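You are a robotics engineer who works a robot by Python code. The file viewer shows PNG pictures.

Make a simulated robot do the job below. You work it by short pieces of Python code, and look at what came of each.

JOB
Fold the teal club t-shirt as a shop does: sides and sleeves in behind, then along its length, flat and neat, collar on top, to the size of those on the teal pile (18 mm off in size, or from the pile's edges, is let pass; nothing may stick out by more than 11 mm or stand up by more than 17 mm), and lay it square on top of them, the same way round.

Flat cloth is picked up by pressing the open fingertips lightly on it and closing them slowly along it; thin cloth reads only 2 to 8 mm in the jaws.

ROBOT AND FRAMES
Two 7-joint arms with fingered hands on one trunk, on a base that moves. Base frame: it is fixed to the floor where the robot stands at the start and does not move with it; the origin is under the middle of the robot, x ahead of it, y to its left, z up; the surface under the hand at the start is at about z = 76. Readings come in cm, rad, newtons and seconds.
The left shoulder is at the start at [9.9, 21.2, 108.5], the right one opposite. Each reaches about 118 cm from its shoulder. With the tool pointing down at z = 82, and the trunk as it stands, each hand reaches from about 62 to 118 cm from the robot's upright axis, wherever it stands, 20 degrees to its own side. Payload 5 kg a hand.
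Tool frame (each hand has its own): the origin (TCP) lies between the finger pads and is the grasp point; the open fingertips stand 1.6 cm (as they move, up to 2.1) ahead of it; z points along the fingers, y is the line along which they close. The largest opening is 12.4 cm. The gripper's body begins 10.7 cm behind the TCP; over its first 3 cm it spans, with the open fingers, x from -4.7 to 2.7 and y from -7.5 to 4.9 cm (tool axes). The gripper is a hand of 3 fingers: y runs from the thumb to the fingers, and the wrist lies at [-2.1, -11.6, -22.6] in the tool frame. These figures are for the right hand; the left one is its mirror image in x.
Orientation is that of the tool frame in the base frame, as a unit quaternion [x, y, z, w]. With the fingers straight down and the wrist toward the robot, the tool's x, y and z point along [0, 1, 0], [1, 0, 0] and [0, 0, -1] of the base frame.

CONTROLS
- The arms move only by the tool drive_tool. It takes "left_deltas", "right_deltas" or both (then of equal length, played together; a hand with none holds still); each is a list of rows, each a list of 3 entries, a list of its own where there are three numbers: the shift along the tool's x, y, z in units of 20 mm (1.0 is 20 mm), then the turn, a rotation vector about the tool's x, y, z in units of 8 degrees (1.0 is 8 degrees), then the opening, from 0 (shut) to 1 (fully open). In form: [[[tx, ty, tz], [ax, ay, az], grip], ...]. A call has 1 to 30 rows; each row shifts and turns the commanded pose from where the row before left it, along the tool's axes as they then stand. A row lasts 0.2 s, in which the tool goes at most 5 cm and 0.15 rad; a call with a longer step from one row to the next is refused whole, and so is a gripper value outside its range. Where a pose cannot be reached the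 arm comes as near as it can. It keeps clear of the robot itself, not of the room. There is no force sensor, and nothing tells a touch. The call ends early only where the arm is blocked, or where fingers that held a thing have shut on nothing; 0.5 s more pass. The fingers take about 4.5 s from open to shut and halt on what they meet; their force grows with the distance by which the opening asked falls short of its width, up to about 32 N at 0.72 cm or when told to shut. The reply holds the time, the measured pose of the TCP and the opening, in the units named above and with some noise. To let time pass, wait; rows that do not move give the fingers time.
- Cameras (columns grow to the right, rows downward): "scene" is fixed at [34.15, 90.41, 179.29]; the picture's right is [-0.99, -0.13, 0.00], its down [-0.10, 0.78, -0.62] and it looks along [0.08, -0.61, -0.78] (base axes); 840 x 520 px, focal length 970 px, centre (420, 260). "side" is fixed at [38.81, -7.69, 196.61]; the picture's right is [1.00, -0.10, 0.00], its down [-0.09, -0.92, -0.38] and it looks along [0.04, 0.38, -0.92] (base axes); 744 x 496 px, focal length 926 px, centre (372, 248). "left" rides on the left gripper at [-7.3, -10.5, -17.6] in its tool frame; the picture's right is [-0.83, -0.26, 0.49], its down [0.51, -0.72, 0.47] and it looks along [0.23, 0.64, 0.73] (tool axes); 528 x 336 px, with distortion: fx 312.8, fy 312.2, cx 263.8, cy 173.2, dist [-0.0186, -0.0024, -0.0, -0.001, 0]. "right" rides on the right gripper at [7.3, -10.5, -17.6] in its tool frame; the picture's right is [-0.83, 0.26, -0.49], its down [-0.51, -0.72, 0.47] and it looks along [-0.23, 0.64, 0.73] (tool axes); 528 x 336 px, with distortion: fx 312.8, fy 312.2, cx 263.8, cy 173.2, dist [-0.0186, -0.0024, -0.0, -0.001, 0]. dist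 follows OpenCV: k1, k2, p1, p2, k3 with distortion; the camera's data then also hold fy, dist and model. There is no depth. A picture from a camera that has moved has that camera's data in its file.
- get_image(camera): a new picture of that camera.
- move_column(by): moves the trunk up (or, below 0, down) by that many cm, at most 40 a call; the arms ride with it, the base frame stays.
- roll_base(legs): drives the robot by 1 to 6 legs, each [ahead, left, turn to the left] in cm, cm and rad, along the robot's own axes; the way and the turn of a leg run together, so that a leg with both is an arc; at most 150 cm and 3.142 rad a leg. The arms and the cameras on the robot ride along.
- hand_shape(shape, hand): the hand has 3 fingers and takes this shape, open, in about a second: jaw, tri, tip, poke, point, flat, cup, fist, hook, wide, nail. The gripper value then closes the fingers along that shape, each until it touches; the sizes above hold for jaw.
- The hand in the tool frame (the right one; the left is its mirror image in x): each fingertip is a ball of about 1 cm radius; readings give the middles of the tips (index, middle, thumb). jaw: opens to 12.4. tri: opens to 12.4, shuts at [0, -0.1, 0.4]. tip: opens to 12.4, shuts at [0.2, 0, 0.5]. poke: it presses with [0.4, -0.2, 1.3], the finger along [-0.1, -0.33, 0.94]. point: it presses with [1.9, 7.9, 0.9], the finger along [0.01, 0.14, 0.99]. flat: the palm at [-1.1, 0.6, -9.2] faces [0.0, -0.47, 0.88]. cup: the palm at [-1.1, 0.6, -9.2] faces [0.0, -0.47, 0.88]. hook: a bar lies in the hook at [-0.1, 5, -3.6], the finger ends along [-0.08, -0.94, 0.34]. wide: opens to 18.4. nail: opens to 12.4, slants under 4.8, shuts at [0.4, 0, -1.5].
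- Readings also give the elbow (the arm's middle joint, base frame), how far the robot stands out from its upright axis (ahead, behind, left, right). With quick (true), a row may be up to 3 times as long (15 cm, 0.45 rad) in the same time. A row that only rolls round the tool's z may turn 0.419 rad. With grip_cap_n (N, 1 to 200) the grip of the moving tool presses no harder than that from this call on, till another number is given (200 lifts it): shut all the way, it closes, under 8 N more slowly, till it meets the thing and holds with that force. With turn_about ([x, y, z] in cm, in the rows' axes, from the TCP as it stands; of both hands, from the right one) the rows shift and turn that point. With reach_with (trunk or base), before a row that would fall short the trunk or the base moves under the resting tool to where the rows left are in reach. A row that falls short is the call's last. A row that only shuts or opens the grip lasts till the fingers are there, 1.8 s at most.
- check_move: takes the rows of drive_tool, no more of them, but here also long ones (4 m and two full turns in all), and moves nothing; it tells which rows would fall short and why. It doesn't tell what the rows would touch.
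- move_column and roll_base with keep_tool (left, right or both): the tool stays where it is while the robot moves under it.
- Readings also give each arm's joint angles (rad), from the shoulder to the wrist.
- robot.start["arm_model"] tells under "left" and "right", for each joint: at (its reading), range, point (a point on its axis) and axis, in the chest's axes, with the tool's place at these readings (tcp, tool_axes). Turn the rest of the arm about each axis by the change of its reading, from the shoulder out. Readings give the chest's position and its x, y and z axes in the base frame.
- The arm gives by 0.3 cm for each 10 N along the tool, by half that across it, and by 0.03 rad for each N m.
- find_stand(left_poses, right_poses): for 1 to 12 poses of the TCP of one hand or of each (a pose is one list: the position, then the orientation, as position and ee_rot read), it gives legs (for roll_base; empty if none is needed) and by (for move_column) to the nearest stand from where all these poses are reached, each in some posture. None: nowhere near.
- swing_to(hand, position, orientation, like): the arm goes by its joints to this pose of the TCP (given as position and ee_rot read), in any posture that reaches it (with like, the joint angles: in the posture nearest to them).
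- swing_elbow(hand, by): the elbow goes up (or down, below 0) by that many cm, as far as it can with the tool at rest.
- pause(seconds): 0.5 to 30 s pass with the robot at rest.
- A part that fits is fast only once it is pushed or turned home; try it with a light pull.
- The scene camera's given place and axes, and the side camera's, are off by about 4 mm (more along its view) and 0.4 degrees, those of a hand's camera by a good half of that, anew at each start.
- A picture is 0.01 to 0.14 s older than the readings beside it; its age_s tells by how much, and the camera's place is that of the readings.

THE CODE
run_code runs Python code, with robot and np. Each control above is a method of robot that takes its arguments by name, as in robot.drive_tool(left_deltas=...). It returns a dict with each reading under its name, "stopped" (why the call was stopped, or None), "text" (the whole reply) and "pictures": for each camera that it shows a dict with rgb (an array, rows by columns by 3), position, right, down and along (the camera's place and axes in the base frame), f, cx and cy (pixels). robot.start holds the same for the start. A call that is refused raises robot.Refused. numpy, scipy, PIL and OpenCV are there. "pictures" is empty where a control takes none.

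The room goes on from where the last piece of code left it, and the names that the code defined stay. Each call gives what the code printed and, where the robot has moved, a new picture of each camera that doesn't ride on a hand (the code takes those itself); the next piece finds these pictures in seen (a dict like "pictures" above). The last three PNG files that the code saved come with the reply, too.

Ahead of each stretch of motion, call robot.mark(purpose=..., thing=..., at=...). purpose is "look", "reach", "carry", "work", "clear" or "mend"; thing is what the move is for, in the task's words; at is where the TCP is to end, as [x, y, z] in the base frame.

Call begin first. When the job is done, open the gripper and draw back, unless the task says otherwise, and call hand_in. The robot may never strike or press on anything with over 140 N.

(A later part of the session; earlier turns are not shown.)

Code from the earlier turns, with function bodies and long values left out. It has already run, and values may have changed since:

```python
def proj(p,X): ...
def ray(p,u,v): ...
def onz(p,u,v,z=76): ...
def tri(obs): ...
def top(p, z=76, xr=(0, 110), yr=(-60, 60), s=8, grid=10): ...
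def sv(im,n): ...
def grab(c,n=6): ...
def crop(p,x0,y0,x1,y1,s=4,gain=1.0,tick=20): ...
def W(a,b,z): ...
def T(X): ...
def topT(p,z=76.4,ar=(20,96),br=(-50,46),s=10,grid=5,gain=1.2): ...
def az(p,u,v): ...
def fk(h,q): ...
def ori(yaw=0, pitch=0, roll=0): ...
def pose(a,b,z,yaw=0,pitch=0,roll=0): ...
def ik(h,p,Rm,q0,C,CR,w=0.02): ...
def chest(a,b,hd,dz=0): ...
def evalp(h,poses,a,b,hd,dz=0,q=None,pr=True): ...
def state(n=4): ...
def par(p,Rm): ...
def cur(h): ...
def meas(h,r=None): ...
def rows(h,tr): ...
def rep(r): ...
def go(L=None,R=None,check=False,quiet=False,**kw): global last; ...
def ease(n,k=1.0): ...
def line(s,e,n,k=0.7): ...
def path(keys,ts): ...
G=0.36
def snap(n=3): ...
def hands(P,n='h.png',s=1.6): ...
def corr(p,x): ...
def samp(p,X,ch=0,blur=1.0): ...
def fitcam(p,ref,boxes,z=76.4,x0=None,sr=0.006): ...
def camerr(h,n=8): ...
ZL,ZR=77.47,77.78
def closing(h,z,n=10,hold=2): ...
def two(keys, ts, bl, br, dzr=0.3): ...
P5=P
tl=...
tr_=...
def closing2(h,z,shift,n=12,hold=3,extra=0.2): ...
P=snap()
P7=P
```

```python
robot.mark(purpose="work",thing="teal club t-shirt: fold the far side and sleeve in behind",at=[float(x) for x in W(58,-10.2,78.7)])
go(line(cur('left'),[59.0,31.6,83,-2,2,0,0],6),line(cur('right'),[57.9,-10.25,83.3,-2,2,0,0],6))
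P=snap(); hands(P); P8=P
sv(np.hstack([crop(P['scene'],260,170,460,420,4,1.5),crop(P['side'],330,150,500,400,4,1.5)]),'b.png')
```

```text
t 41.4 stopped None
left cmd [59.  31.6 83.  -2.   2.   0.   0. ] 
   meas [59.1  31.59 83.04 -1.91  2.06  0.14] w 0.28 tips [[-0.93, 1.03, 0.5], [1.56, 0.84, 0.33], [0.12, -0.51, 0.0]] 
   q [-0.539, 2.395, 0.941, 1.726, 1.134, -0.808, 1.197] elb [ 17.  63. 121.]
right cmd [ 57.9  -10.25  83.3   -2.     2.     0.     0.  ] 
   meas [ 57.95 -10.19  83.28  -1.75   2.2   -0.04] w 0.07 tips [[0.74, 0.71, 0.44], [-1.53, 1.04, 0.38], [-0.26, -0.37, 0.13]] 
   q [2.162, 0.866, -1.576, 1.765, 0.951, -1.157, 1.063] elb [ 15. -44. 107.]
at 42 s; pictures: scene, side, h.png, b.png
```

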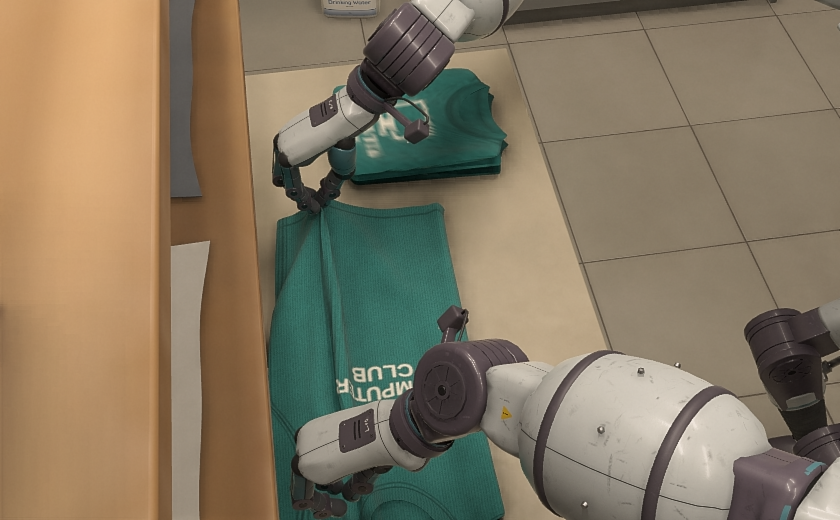

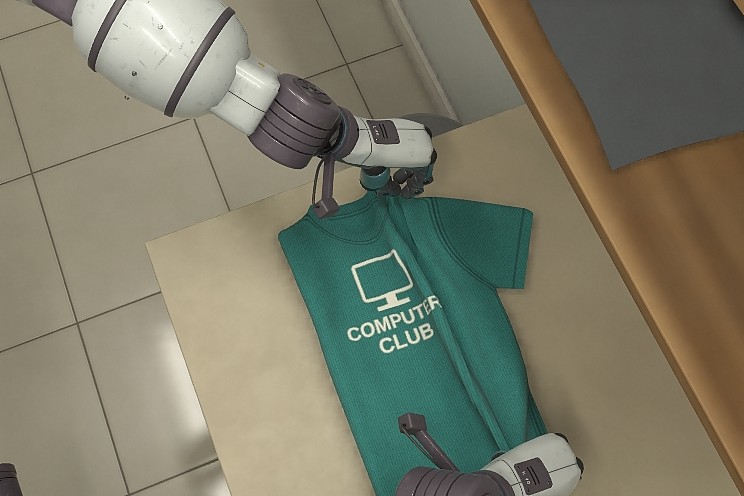

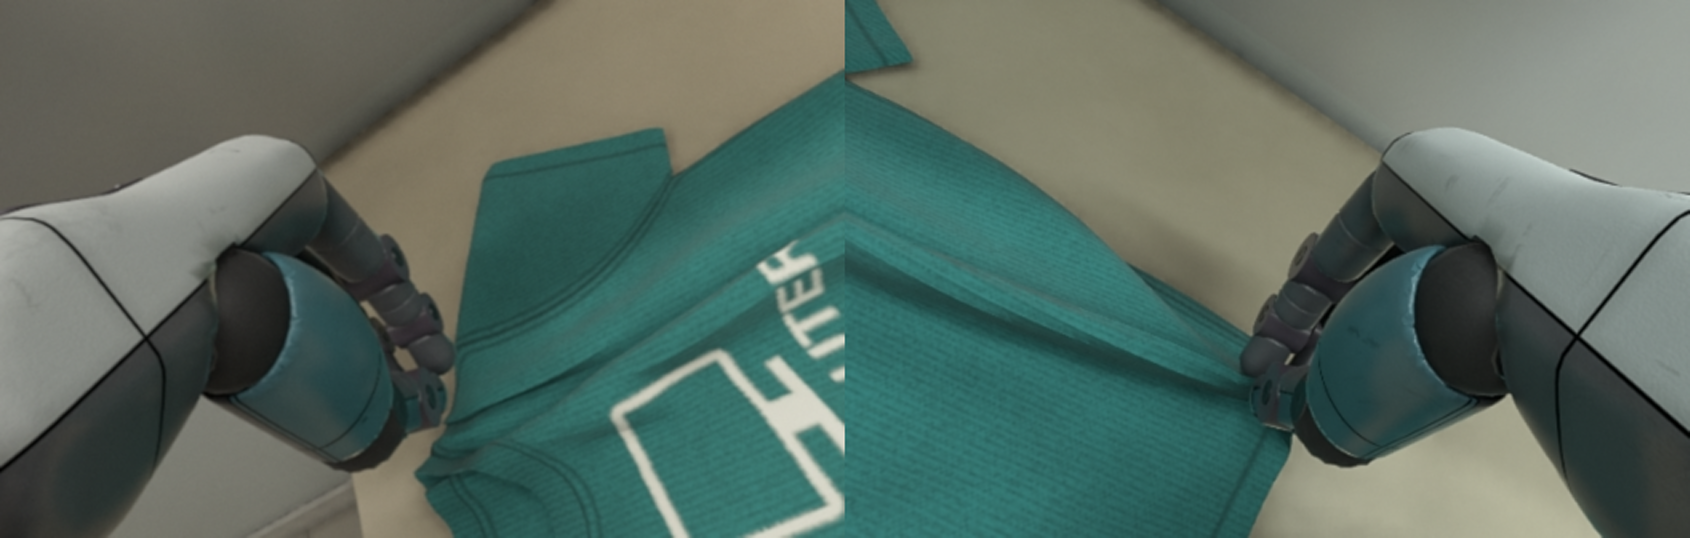

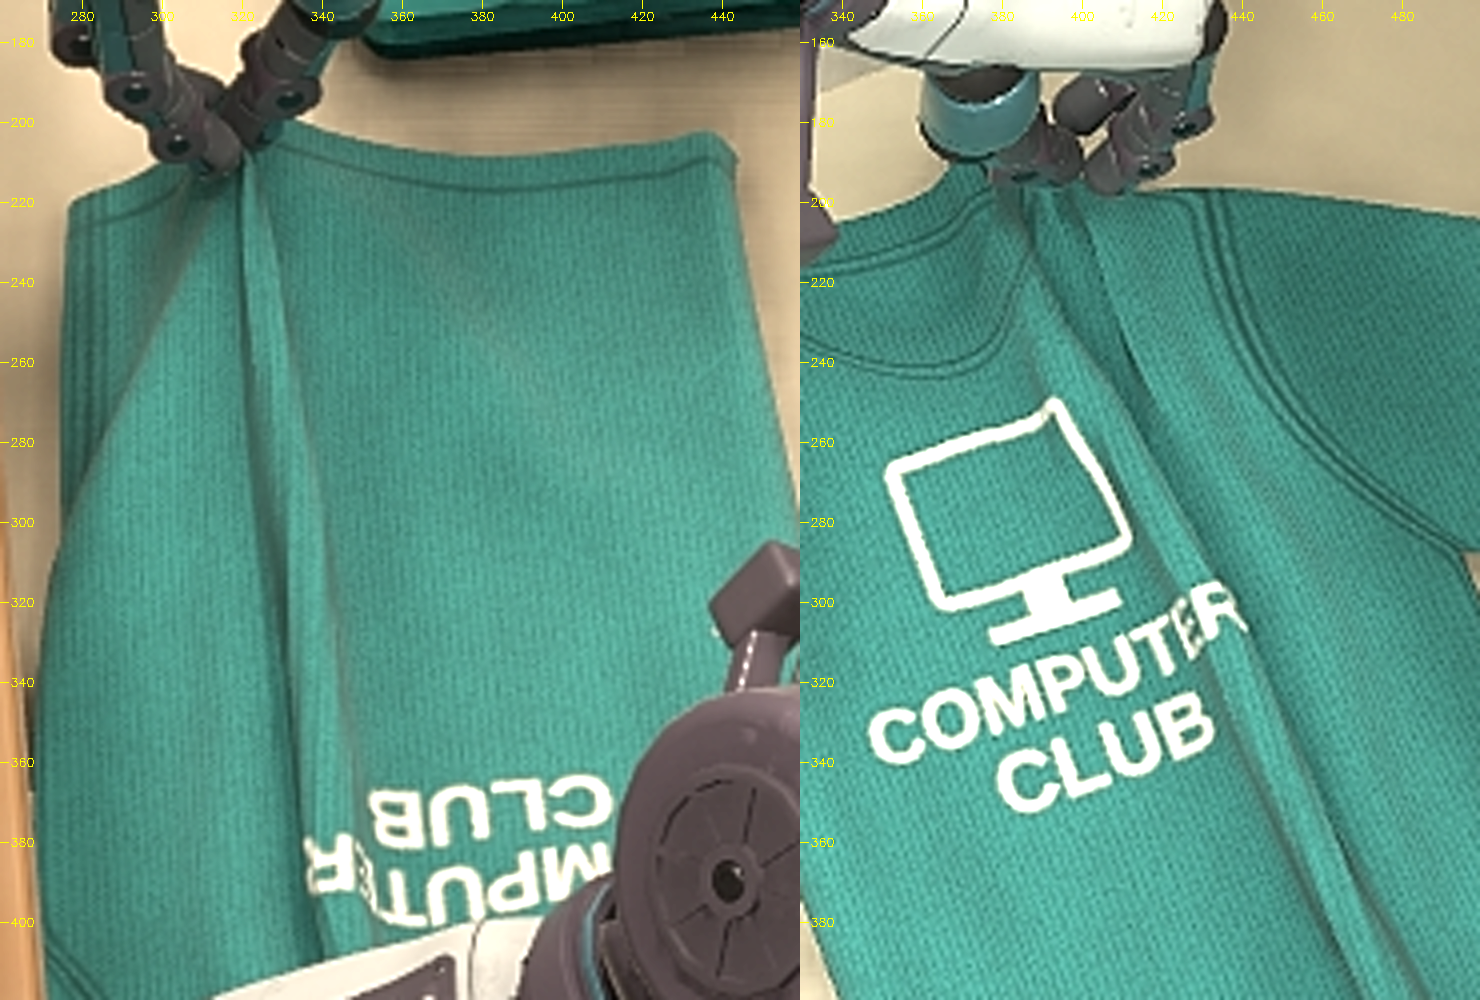

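```python
sv(np.hstack([topT(P8['side'],76.6,(38,82),(10,42),22,2),topT(P8['left'],76.0,(38,82),(10,42),22,2)]),'a.png')
sv(np.hstack([crop(P8['side'],470,400,600,496,5,1.6),crop(P8['right'],140,130,300,290,3,1.6)]),'b.png')
for z in (76.3,77,78): print(z,T(onz(P8['scene'],277,220,z)).round(1))
print('near hem corner',T(onz(P8['scene'],443.5,209,77)).round(1))
```

```text
76.3 [ 64.3 -13.8  76.3]
77 [ 64.2 -13.2  77. ]
78 [ 64.2 -12.3  78. ]
near hem corner [ 41.  -11.5  77. ]
at 42 s; pictures: a.png, b.png
```

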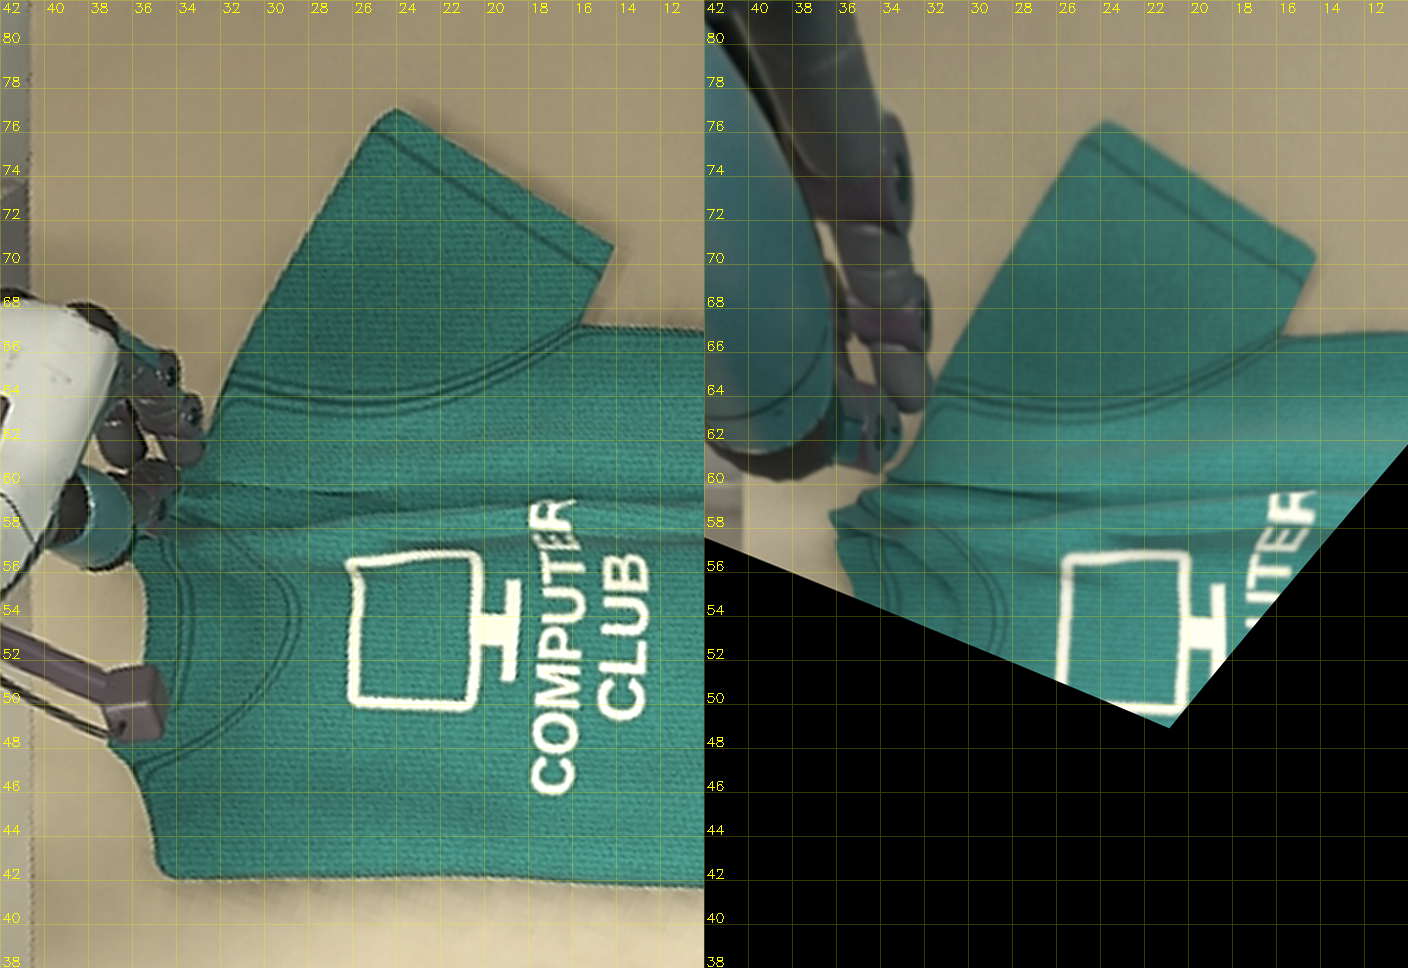

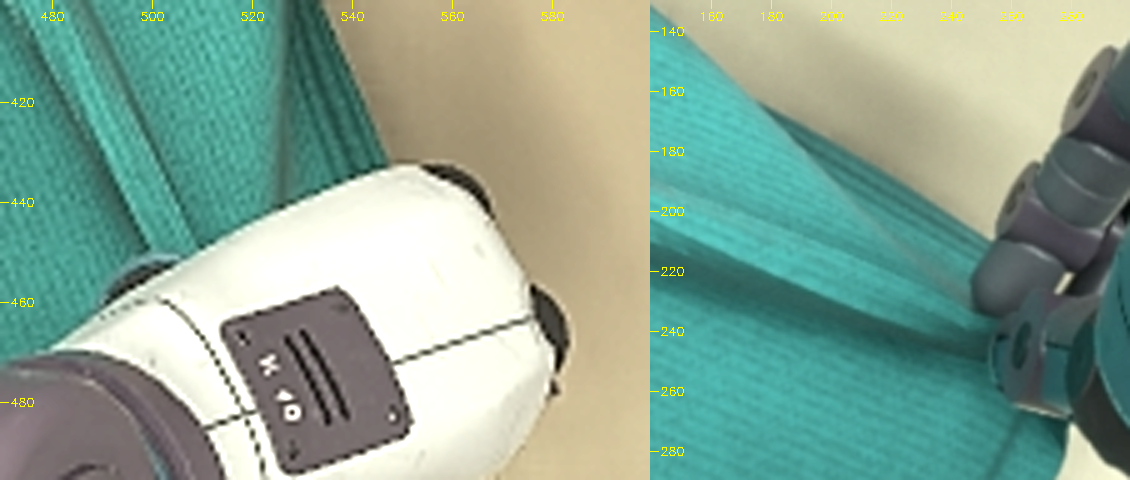

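```python
robot.mark(purpose="mend",thing="teal club t-shirt: smooth the far shoulder and pinch it anew",at=[float(x) for x in W(64.6,30.4,77.4)])
G2=0.46
def tcp_for_finger(a,zc,pitch,y=3.8,zz=0.5):
    p=np.radians(pitch); return a-(y*np.cos(p)+zz*np.sin(p)), zc-(y*np.sin(p)-zz*np.cos(p))
ZB=77.03
a0,z0=tcp_for_finger(63.3,ZB-0.15,-15)
tl=path([cur('left'),[a0,30,81.5,-2,-10,0,0.3],[a0,29.5,z0+1,-2,-15,0,G2],[a0,29.5,z0,-2,-15,0,G2]],[0,6,10,13])
dr=[]
for f in ease(9,0.7):
    pt=-15+7*f; a,z=tcp_for_finger(63.3+4.7*f,ZB-0.15,pt); dr.append([a,29.5+0.9*f,z,-2,pt,0,G2])
tl=np.vstack([tl,dr])
go(tl,check=True)
go(tl)
P=snap(); P9=P
sv(np.hstack([topT(P['side'],76.6,(38,84),(10,42),20,2),topT(P['left'],76.0,(38,84),(10,42),20,2)]),'a.png')
```

```text
every row is in reach
left fingertips at the last pose, as now bent (base frame): [[54.1, 47.0, 77.3], [53.3, 49.3, 77.3], [51.9, 47.4, 78.0]]
t 46.3 stopped None
left cmd [64.31 30.4  77.9  -2.   -8.    0.    0.46] 
   meas [64.33 30.43 77.93 -1.96 -8.26  0.01] w 5.38 tips [[-0.87, 3.85, 0.47], [1.61, 3.82, 0.53], [0.06, -3.86, 0.48]] 
   q [-0.698, 2.534, 1.031, 1.405, 1.442, -0.85, 0.874] elb [ 22.  57. 116.]
right cmd [ 57.9  -10.25  83.3   -2.     2.     0.     0.  ] 
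   meas [ 57.94 -10.2   83.27  -1.75   2.2   -0.04] w 0.07 tips [[0.74, 0.71, 0.44], [-1.53, 1.04, 0.38], [-0.26, -0.37, 0.13]] 
   q [2.162, 0.866, -1.576, 1.765, 0.951, -1.157, 1.063] elb [ 15. -44. 107.]
at 46 s; pictures: scene, side, a.png
```

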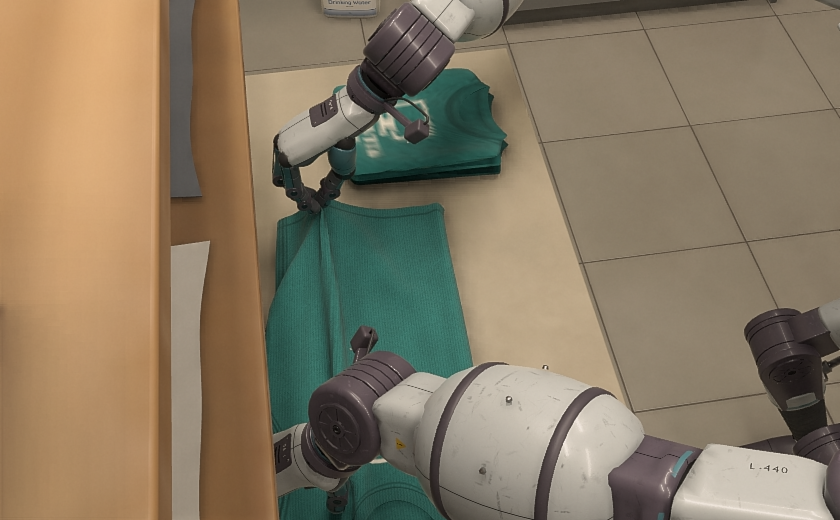

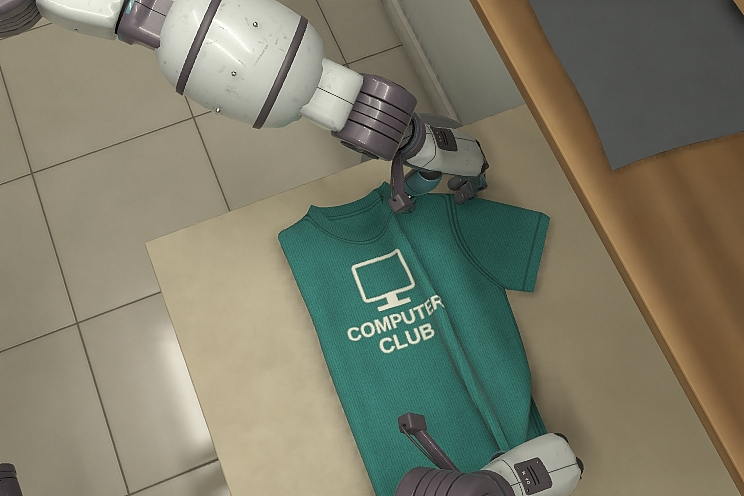

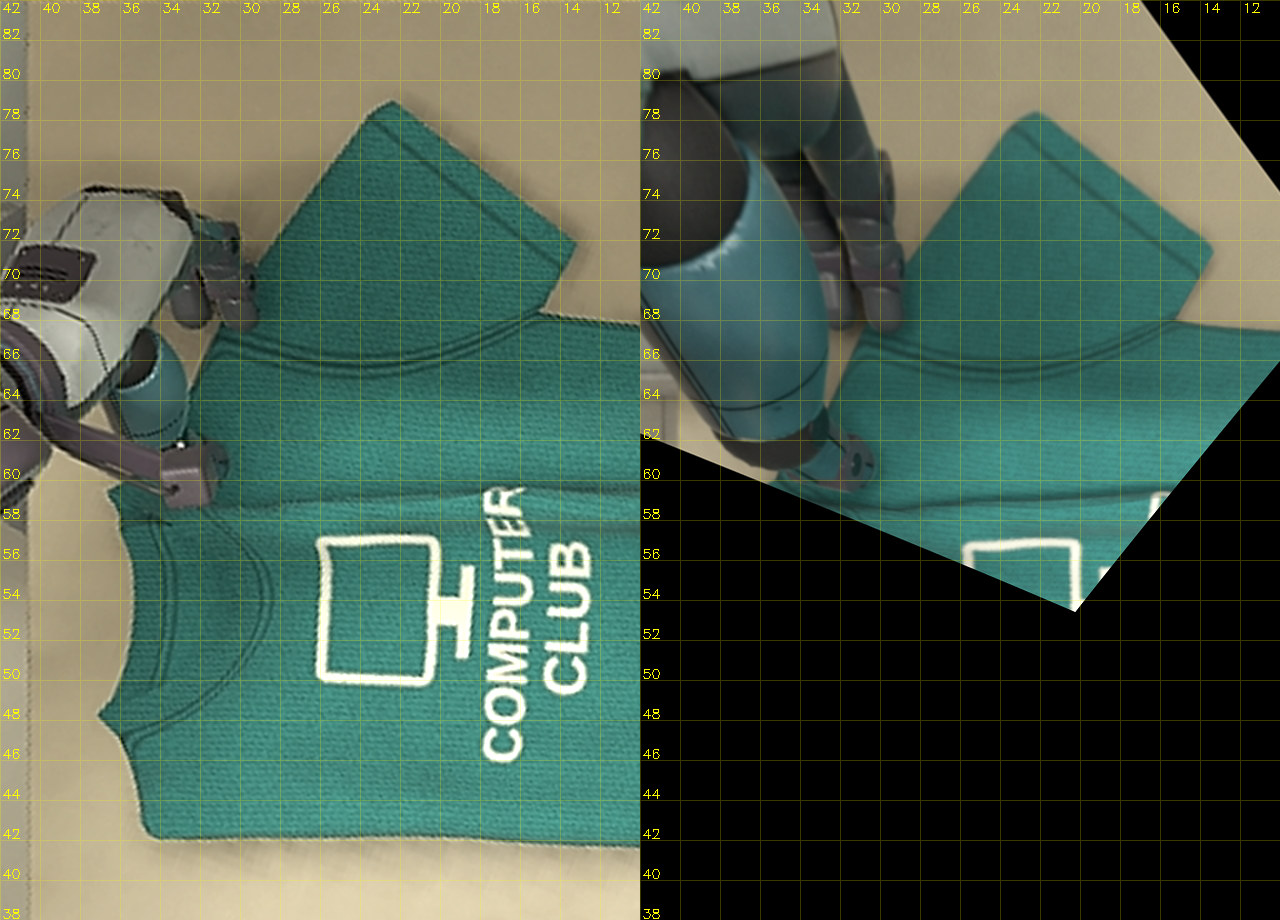

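```python
G3=0.42
tl=path([cur('left'),[63.9,30.1,78.9,-3,-4,0,0.44],[62.9,29.2,78.6,-6,2,0,G3],[62.85,29.2,77.08,-6,2,0,G3]],[0,2,5,8])
go(tl)
P10=snap()
s=cur('left'); gs=list(np.linspace(G3,0.13,8)[1:])+[0,0]
tl=np.tile(s,(len(gs),1)); tl[:,6]=gs
go(tl)
P=snap(); P11=P
sv(np.hstack([topT(P10['side'],76.6,(38,84),(10,42),20,2),topT(P['side'],76.6,(38,84),(10,42),20,2)]),'a.png')
sv(np.hstack([crop(P10['left'],200,120,420,336,3,1.4),crop(P['left'],200,120,420,336,3,1.4)]),'b.png')
```

```text
t 48.3 stopped None
left cmd [62.85 29.2  77.08 -6.    2.    0.    0.42] 
   meas [62.85 29.13 77.42 -5.99  1.79 -0.01] w 5.2 tips [[-0.91, 3.61, 0.44], [1.53, 3.56, 0.57], [0.01, -3.72, 0.43]] 
   q [-0.698, 2.466, 1.012, 1.578, 1.121, -0.733, 1.101] elb [ 20.  60. 116.]
right cmd [ 57.9  -10.25  83.3   -2.     2.     0.     0.  ] 
   meas [ 57.92 -10.18  83.4   -1.75   2.2   -0.04] w 0.07 tips [[0.74, 0.71, 0.44], [-1.53, 1.04, 0.38], [-0.26, -0.37, 0.13]] 
   q [2.159, 0.864, -1.578, 1.761, 0.949, -1.154, 1.065] elb [ 15. -44. 107.]
t 52.0 stopped None
left cmd [62.85 29.2  77.08 -6.    2.   -0.    0.  ] 
   meas [62.87 29.2  77.18 -5.9   1.95 -0.02] w 0.74 tips [[-1.0, 1.32, 0.4], [1.53, 0.77, 0.2], [-0.26, -0.7, 0.03]] 
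   q [-0.7, 2.464, 1.011, 1.58, 1.11, -0.731, 1.11] elb [ 20.  60. 116.]
right cmd [ 57.9  -10.25  83.3   -2.     2.     0.     0.  ] 
   meas [ 57.95 -10.17  83.35  -1.75   2.2   -0.04] w 0.07 tips [[0.74, 0.71, 0.44], [-1.53, 1.04, 0.38], [-0.26, -0.37, 0.13]] 
   q [2.159, 0.864, -1.578, 1.761, 0.949, -1.154, 1.063] elb [ 15. -44. 107.]
at 52 s; pictures: scene, side, a.png, b.png
```

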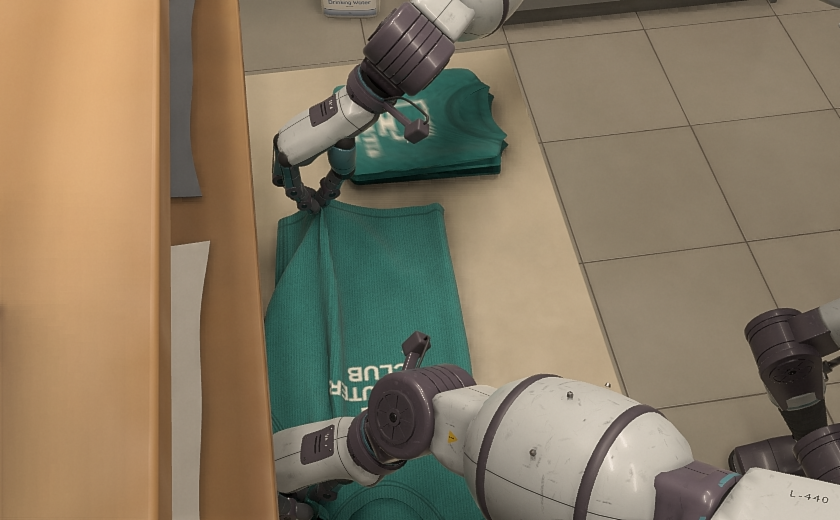

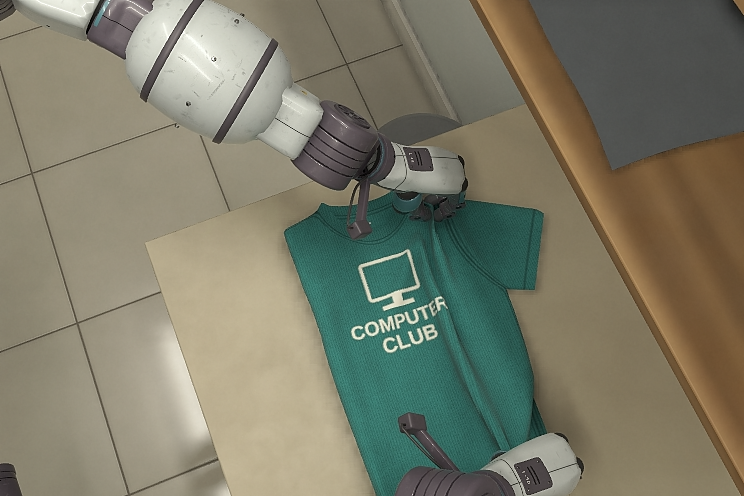

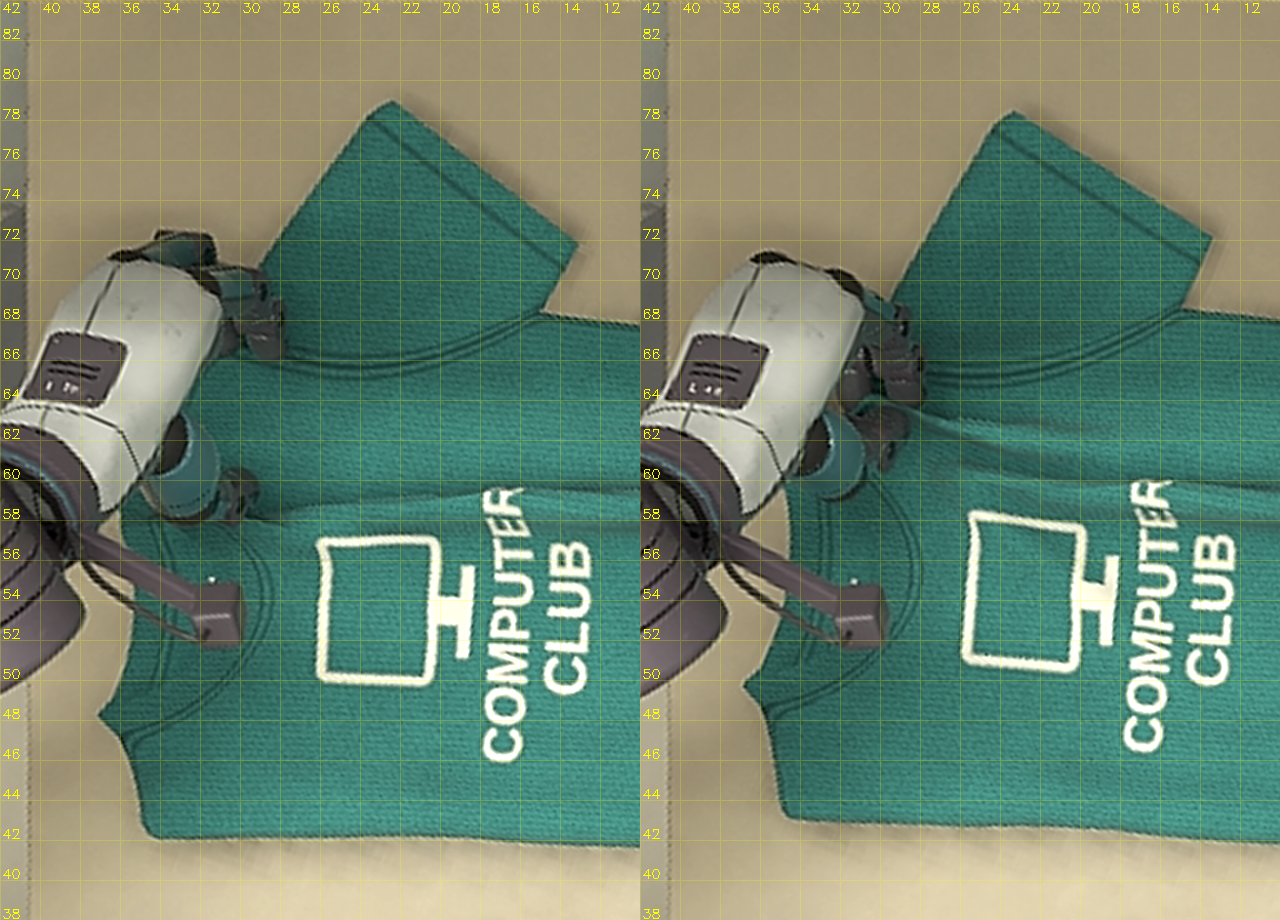

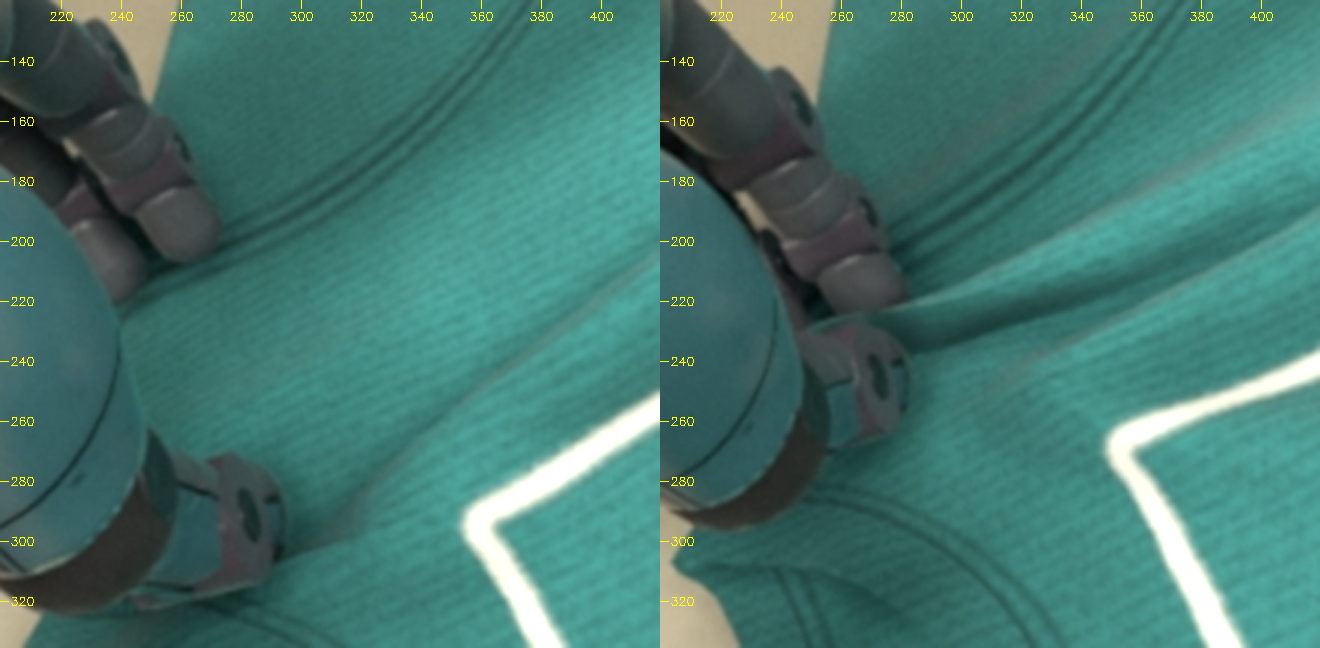

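```python
robot.mark(purpose="work",thing="teal club t-shirt: fold the far side and sleeve in behind",at=[float(x) for x in W(58.5,-10.2,78.7)])
go(line(cur('left'),[60.0,30.8,85,-2,2,0,0],8),line(cur('right'),[57.0,-10.25,85,-1,2,0,0],8))
P=snap(); hands(P); P12=P
```

```text
t 54.0 stopped None
left cmd [60.  30.8 85.  -2.   2.   0.   0. ] 
   meas [60.01 30.77 85.12 -2.16  1.88  0.01] w 0.67 tips [[-0.43, 1.3, 0.42], [1.52, 0.69, 0.19], [-0.03, -0.74, 0.05]] 
   q [-0.569, 2.393, 1.023, 1.698, 1.171, -0.857, 1.133] elb [ 17.  63. 120.]
right cmd [ 57.   -10.25  85.    -1.     2.     0.     0.  ] 
   meas [ 57.02 -10.18  85.05  -1.33   2.2   -0.05] w 0.07 tips [[0.74, 0.71, 0.44], [-1.53, 1.04, 0.38], [-0.26, -0.37, 0.13]] 
   q [2.176, 0.88, -1.56, 1.792, 0.969, -1.18, 1.052] elb [ 15. -45. 107.]
at 54 s; pictures: scene, side, h.png
```

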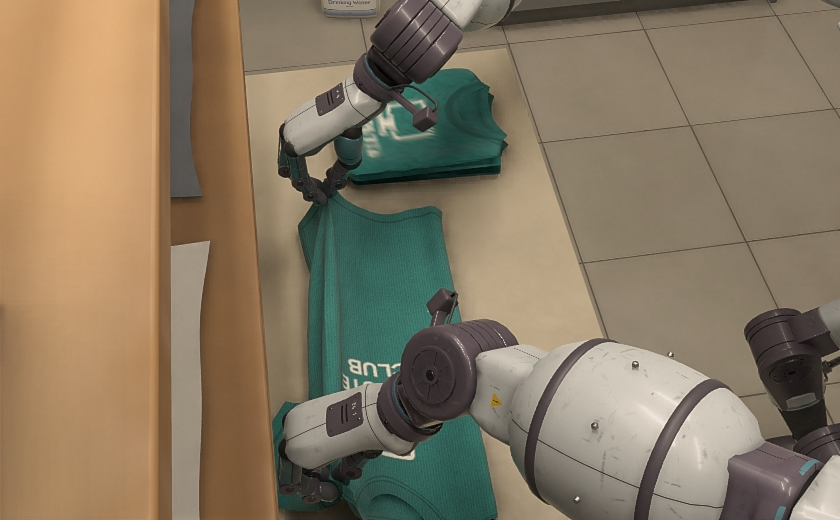

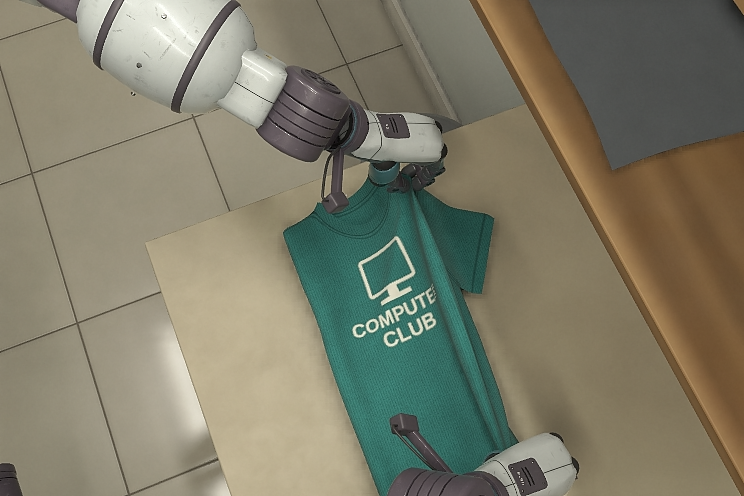

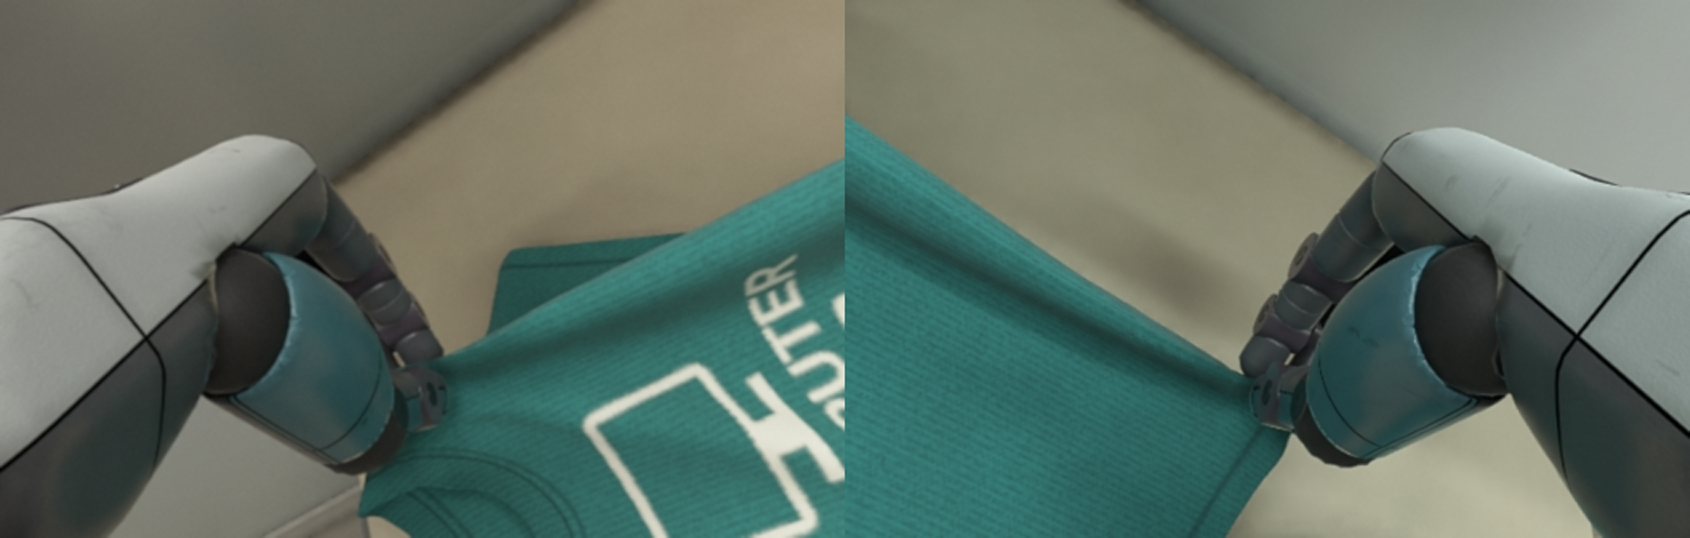

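```python
tl=path([cur('left'),[55,30.8,91.5,-1,2,0,0],[48,30.8,95.3,0,2,0,0],[42,30.8,96.0,0,2,0,0],[38.5,30.8,95.9,0,2,0,0]],[0,5,9,13,17])
tr_=path([cur('right'),[52.7,-10.2,90.3,0,2,0,0],[47,-10.2,93.2,0,2,0,0],[42.5,-10.2,93.8,0,2,0,0],[40,-10.2,93.7,0,2,0,0]],[0,5,9,13,17])
c=go(tl,tr_,check=True)
if 'every row' in c['text']:
    go(tl,tr_)
    P=snap(); hands(P); P13=P
    sv(np.hstack([crop(P['scene'],320,110,560,520,2,1.5),crop(P['side'],200,85,500,495,2,1.5)]),'b.png')
```

```text
every row is in reach
left fingertips at the last pose, as now bent (base frame): [[29.4, 40.5, 95.6], [28.3, 42.2, 95.8], [27.4, 40.3, 95.8]]
right fingertips at the last pose, as now bent (base frame): [[41.9, 2.7, 93.3], [42.7, 0.6, 93.4], [41.0, 1.4, 93.6]]
t 58.2 stopped None
left cmd [38.5 30.8 95.9 -0.   2.  -0.   0. ] 
   meas [38.5  30.79 95.98 -0.19  2.04 -0.05] w 0.67 tips [[-0.43, 1.3, 0.42], [1.52, 0.69, 0.19], [-0.03, -0.74, 0.05]] 
   q [-0.267, 2.128, 1.042, 2.265, 1.201, -1.169, 1.33] elb [  5.  71. 124.]
right cmd [ 40.  -10.2  93.7  -0.    2.   -0.    0. ] 
   meas [ 39.98 -10.15  93.76  -0.03   2.04  -0.05] w 0.07 tips [[0.74, 0.71, 0.44], [-1.53, 1.04, 0.38], [-0.26, -0.37, 0.13]] 
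   q [2.306, 1.093, -1.503, 2.236, 1.082, -1.388, 1.178] elb [  6. -51. 111.]
at 59 s; pictures: scene, side, h.png, b.png
```

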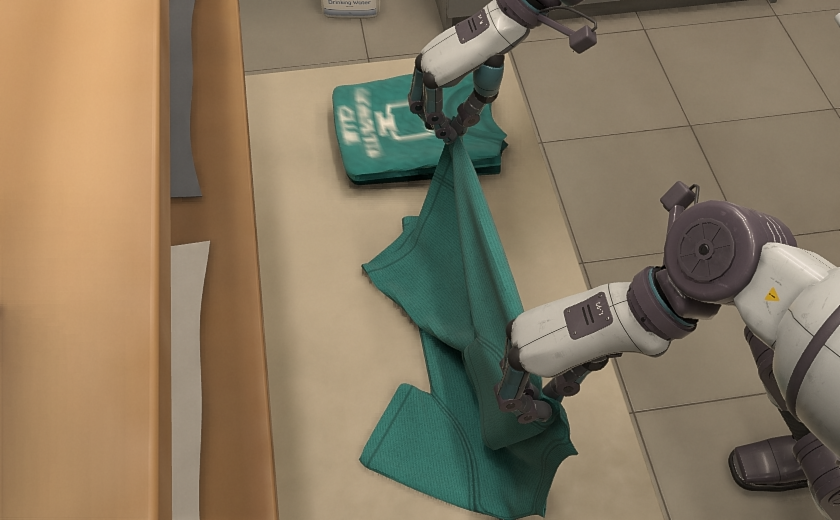

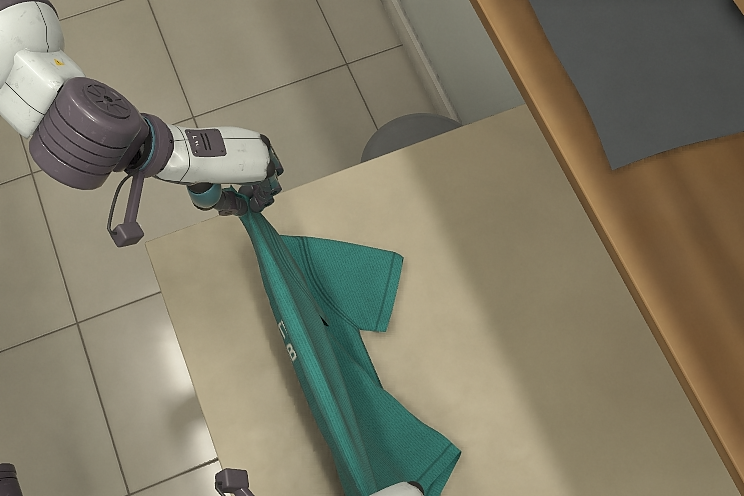

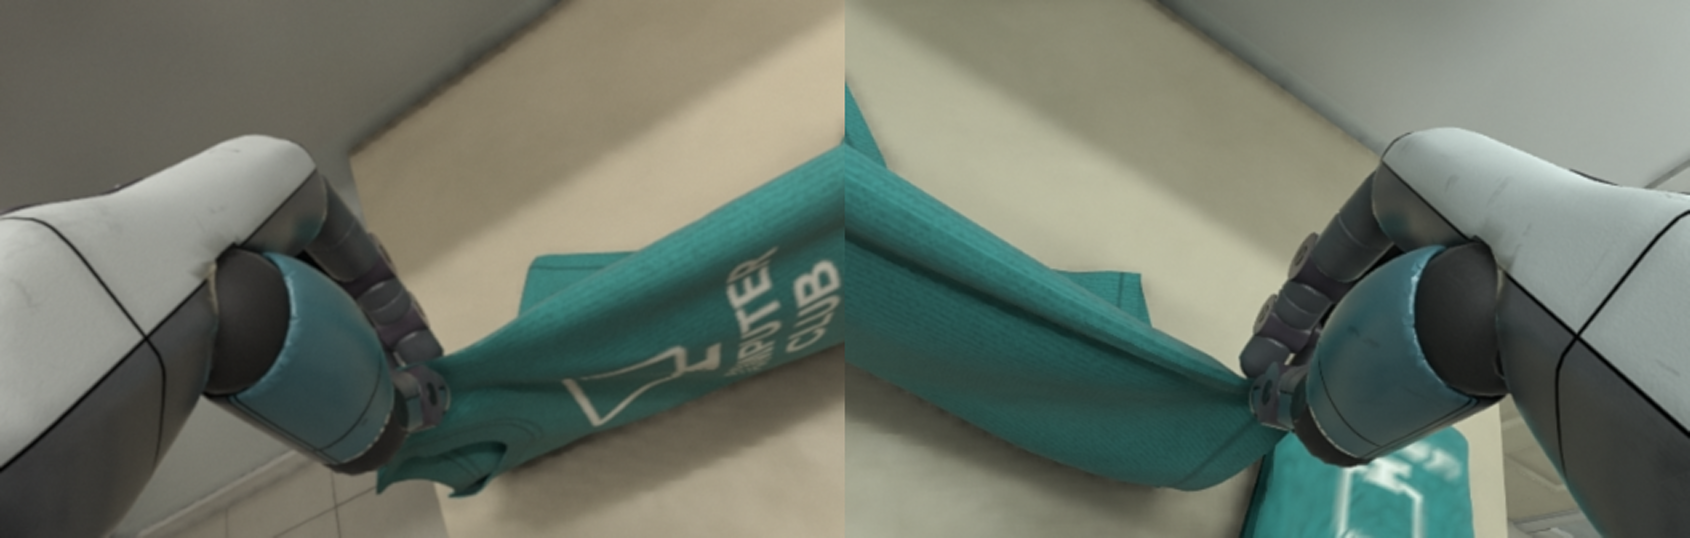

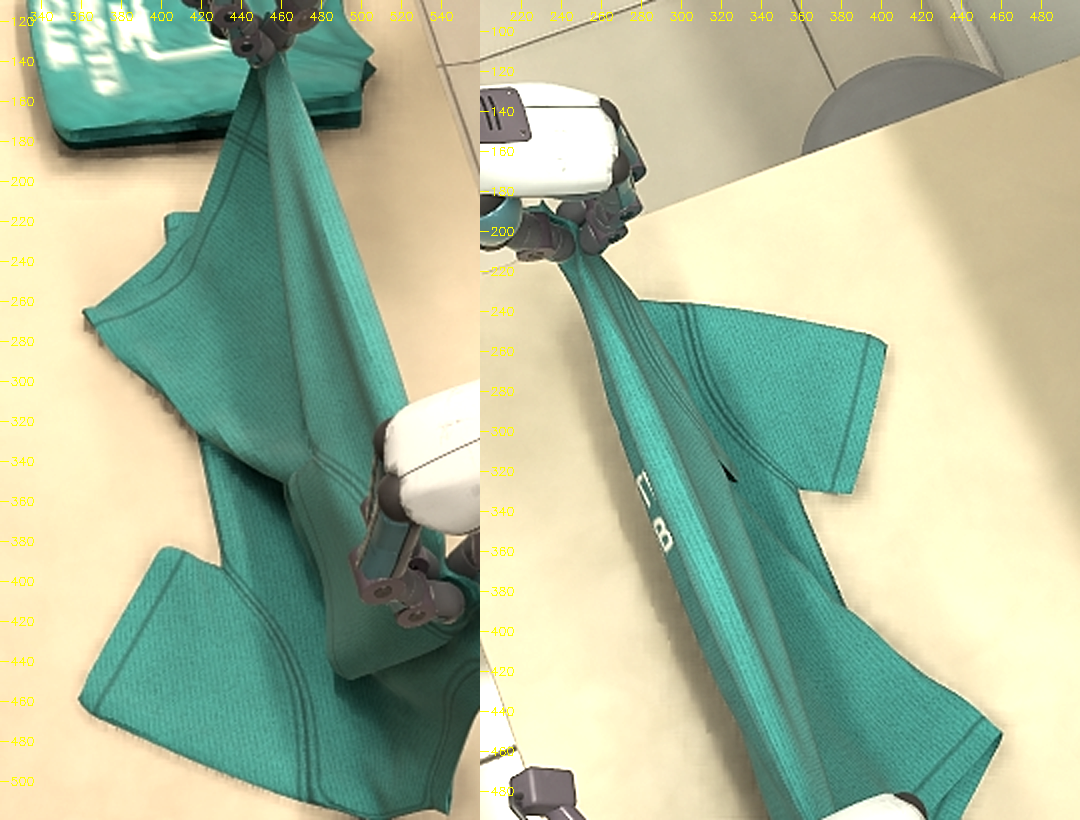

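```python
P=P13
for nm,o in (('hem corner',[(P['scene'],362,266),(P['side'],461,452),(P['right'],184.5,171)]),('sleeve1 tip',[(P['scene'],359.5,460),(P['side'],403,257)]),('sleeve2 low',[(P['scene'],462,351),(P['side'],327,325)])):
    X,e=tri(o); print(nm,T(X).round(1),e)
print(T(onz(P['scene'],403,217,76.3)))
Pn=snap(6)
sv(crop(Pn['scene'],340,110,540,380,4,1.5),'a.png')
sv(crop(Pn['right'],0,80,330,336,3,1.6),'b.png')
sv(crop(Pn['side'],280,330,500,496,4,1.5),'c.png')
```

```text
hem corner [53.6 -3.3 77.1] [array([-0.3, -0.7]), array([0.7, 1.5]), array([-2.2, -0.8])]
sleeve1 tip [57.3 24.7 76.5] [array([0.2, 0. ]), array([ 0.1, -0. ])]
sleeve2 low [43.7 16.9 84.4] [array([3.2, 0.2]), array([ 2.9, -0.4])]
[ 46.77347419 -11.56495395  76.3       ]
at 59 s; pictures: a.png, b.png, c.png
```

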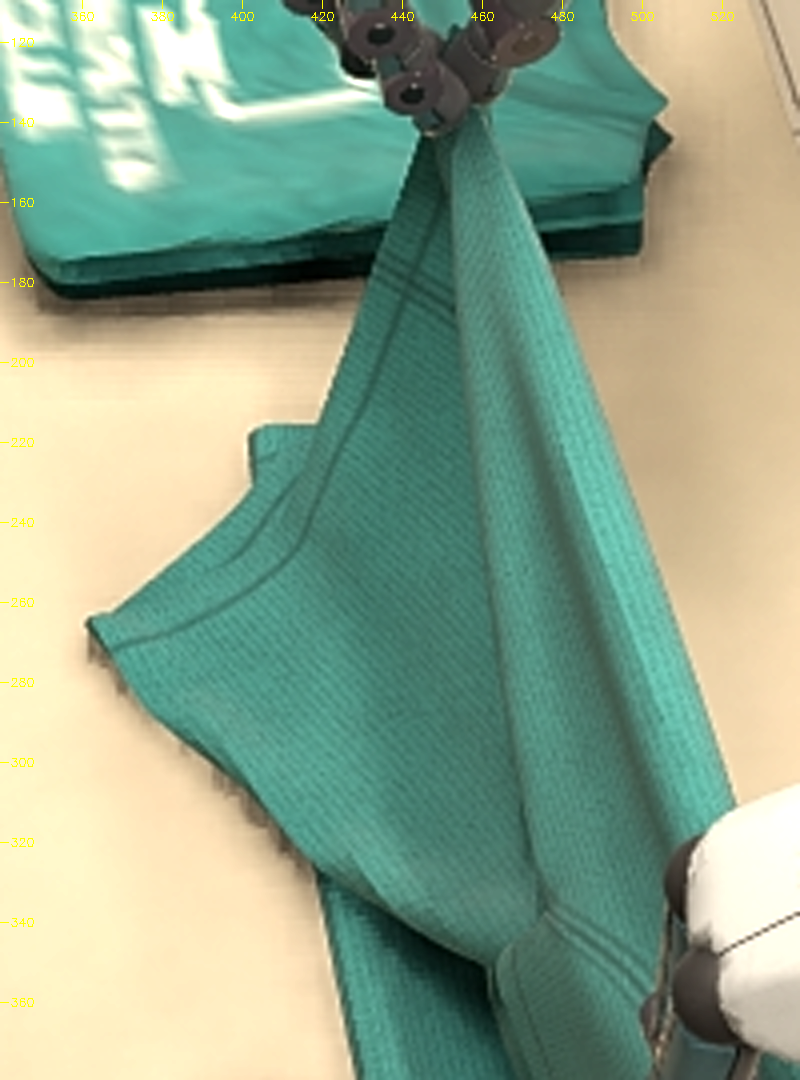

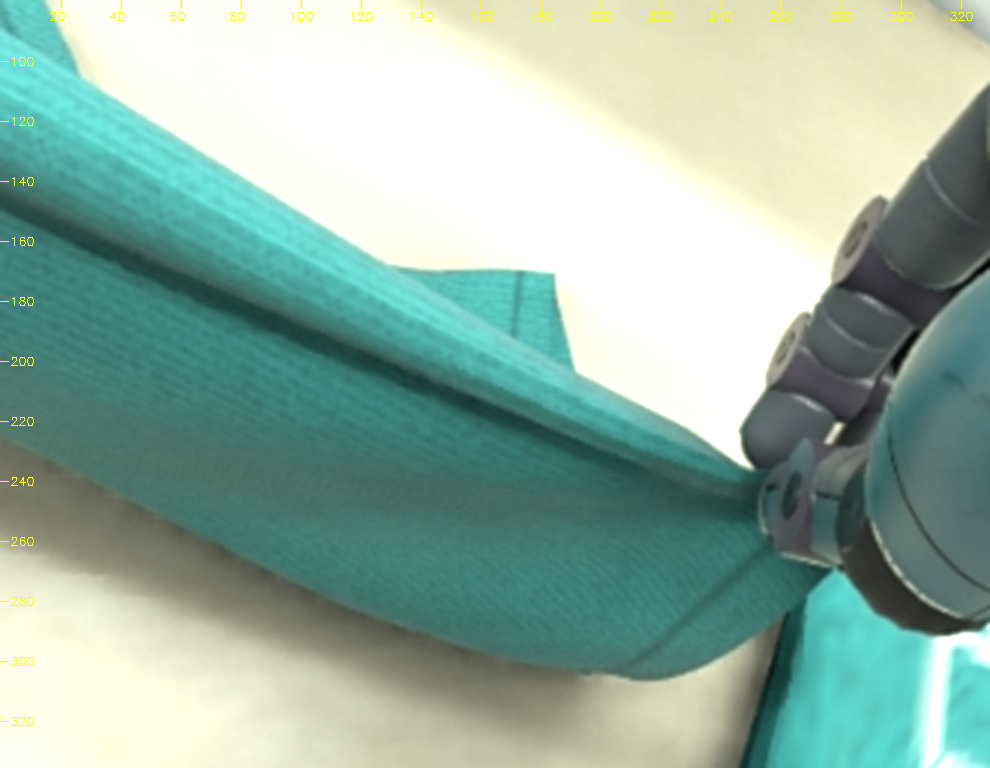

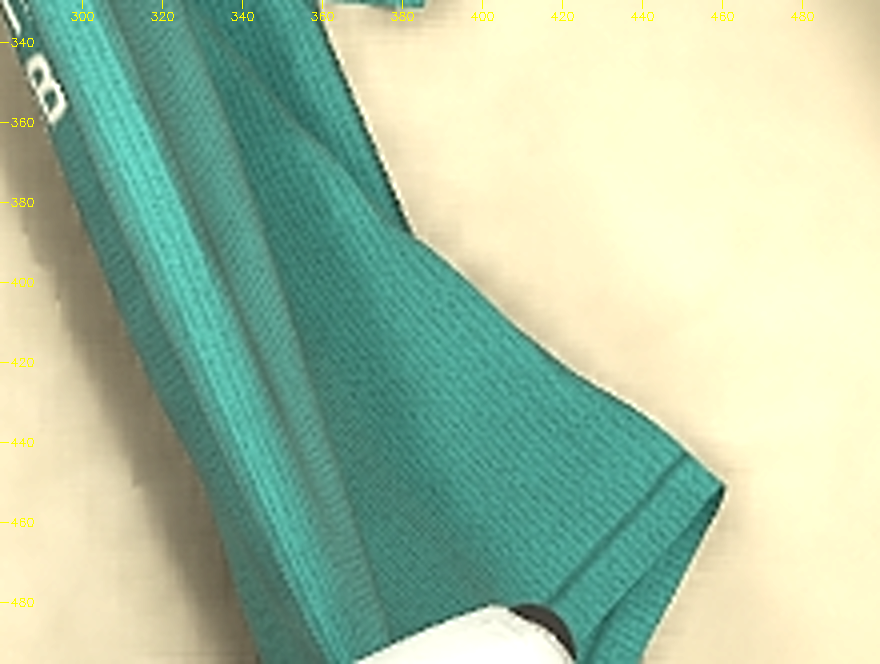

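```python
robot.mark(purpose="mend",thing="teal club t-shirt: spread the hem's far corner again",at=[float(x) for x in W(50,-12.5,78.5)])
tl=path([cur('left'),[44,30.4,95.6,0,2,0,0],[51,29.4,92.3,0,2,0,0],[55.5,28.5,88,0,2,0,0],[57,28.2,85.8,0,2,0,0]],[0,4,8,12,15])
tr_=path([cur('right'),[45.5,-10.6,93.7,0,2,0,0],[51.5,-11.6,91,0,2,0,0],[55.6,-12.4,87.2,0,2,0,0],[56.7,-12.7,85.3,0,2,0,0]],[0,4,8,12,15])
go(tl,tr_)
P=snap(); hands(P); P14=P
sv(np.hstack([crop(P['scene'],250,150,500,400,3,1.5),crop(P['side'],380,246,630,496,3,1.5)]),'b.png')
```

```text
t 62.3 stopped None
left cmd [57.  28.2 85.8 -0.   2.  -0.   0. ] 
   meas [57.06 28.2  85.77 -0.03  1.95 -0.12] w 0.67 tips [[-0.43, 1.3, 0.42], [1.52, 0.69, 0.19], [-0.03, -0.74, 0.05]] 
   q [-0.543, 2.403, 1.021, 1.789, 1.124, -0.925, 1.264] elb [ 17.  62. 121.]
right cmd [ 56.7 -12.7  85.3  -0.    2.   -0.    0. ] 
   meas [ 56.8  -12.62  85.29  -0.03   1.95  -0.12] w 0.07 tips [[0.74, 0.71, 0.44], [-1.53, 1.04, 0.38], [-0.26, -0.37, 0.13]] 
   q [2.176, 0.923, -1.557, 1.791, 1.0, -1.148, 0.988] elb [ 13. -46. 108.]
at 62 s; pictures: scene, side, h.png, b.png
```

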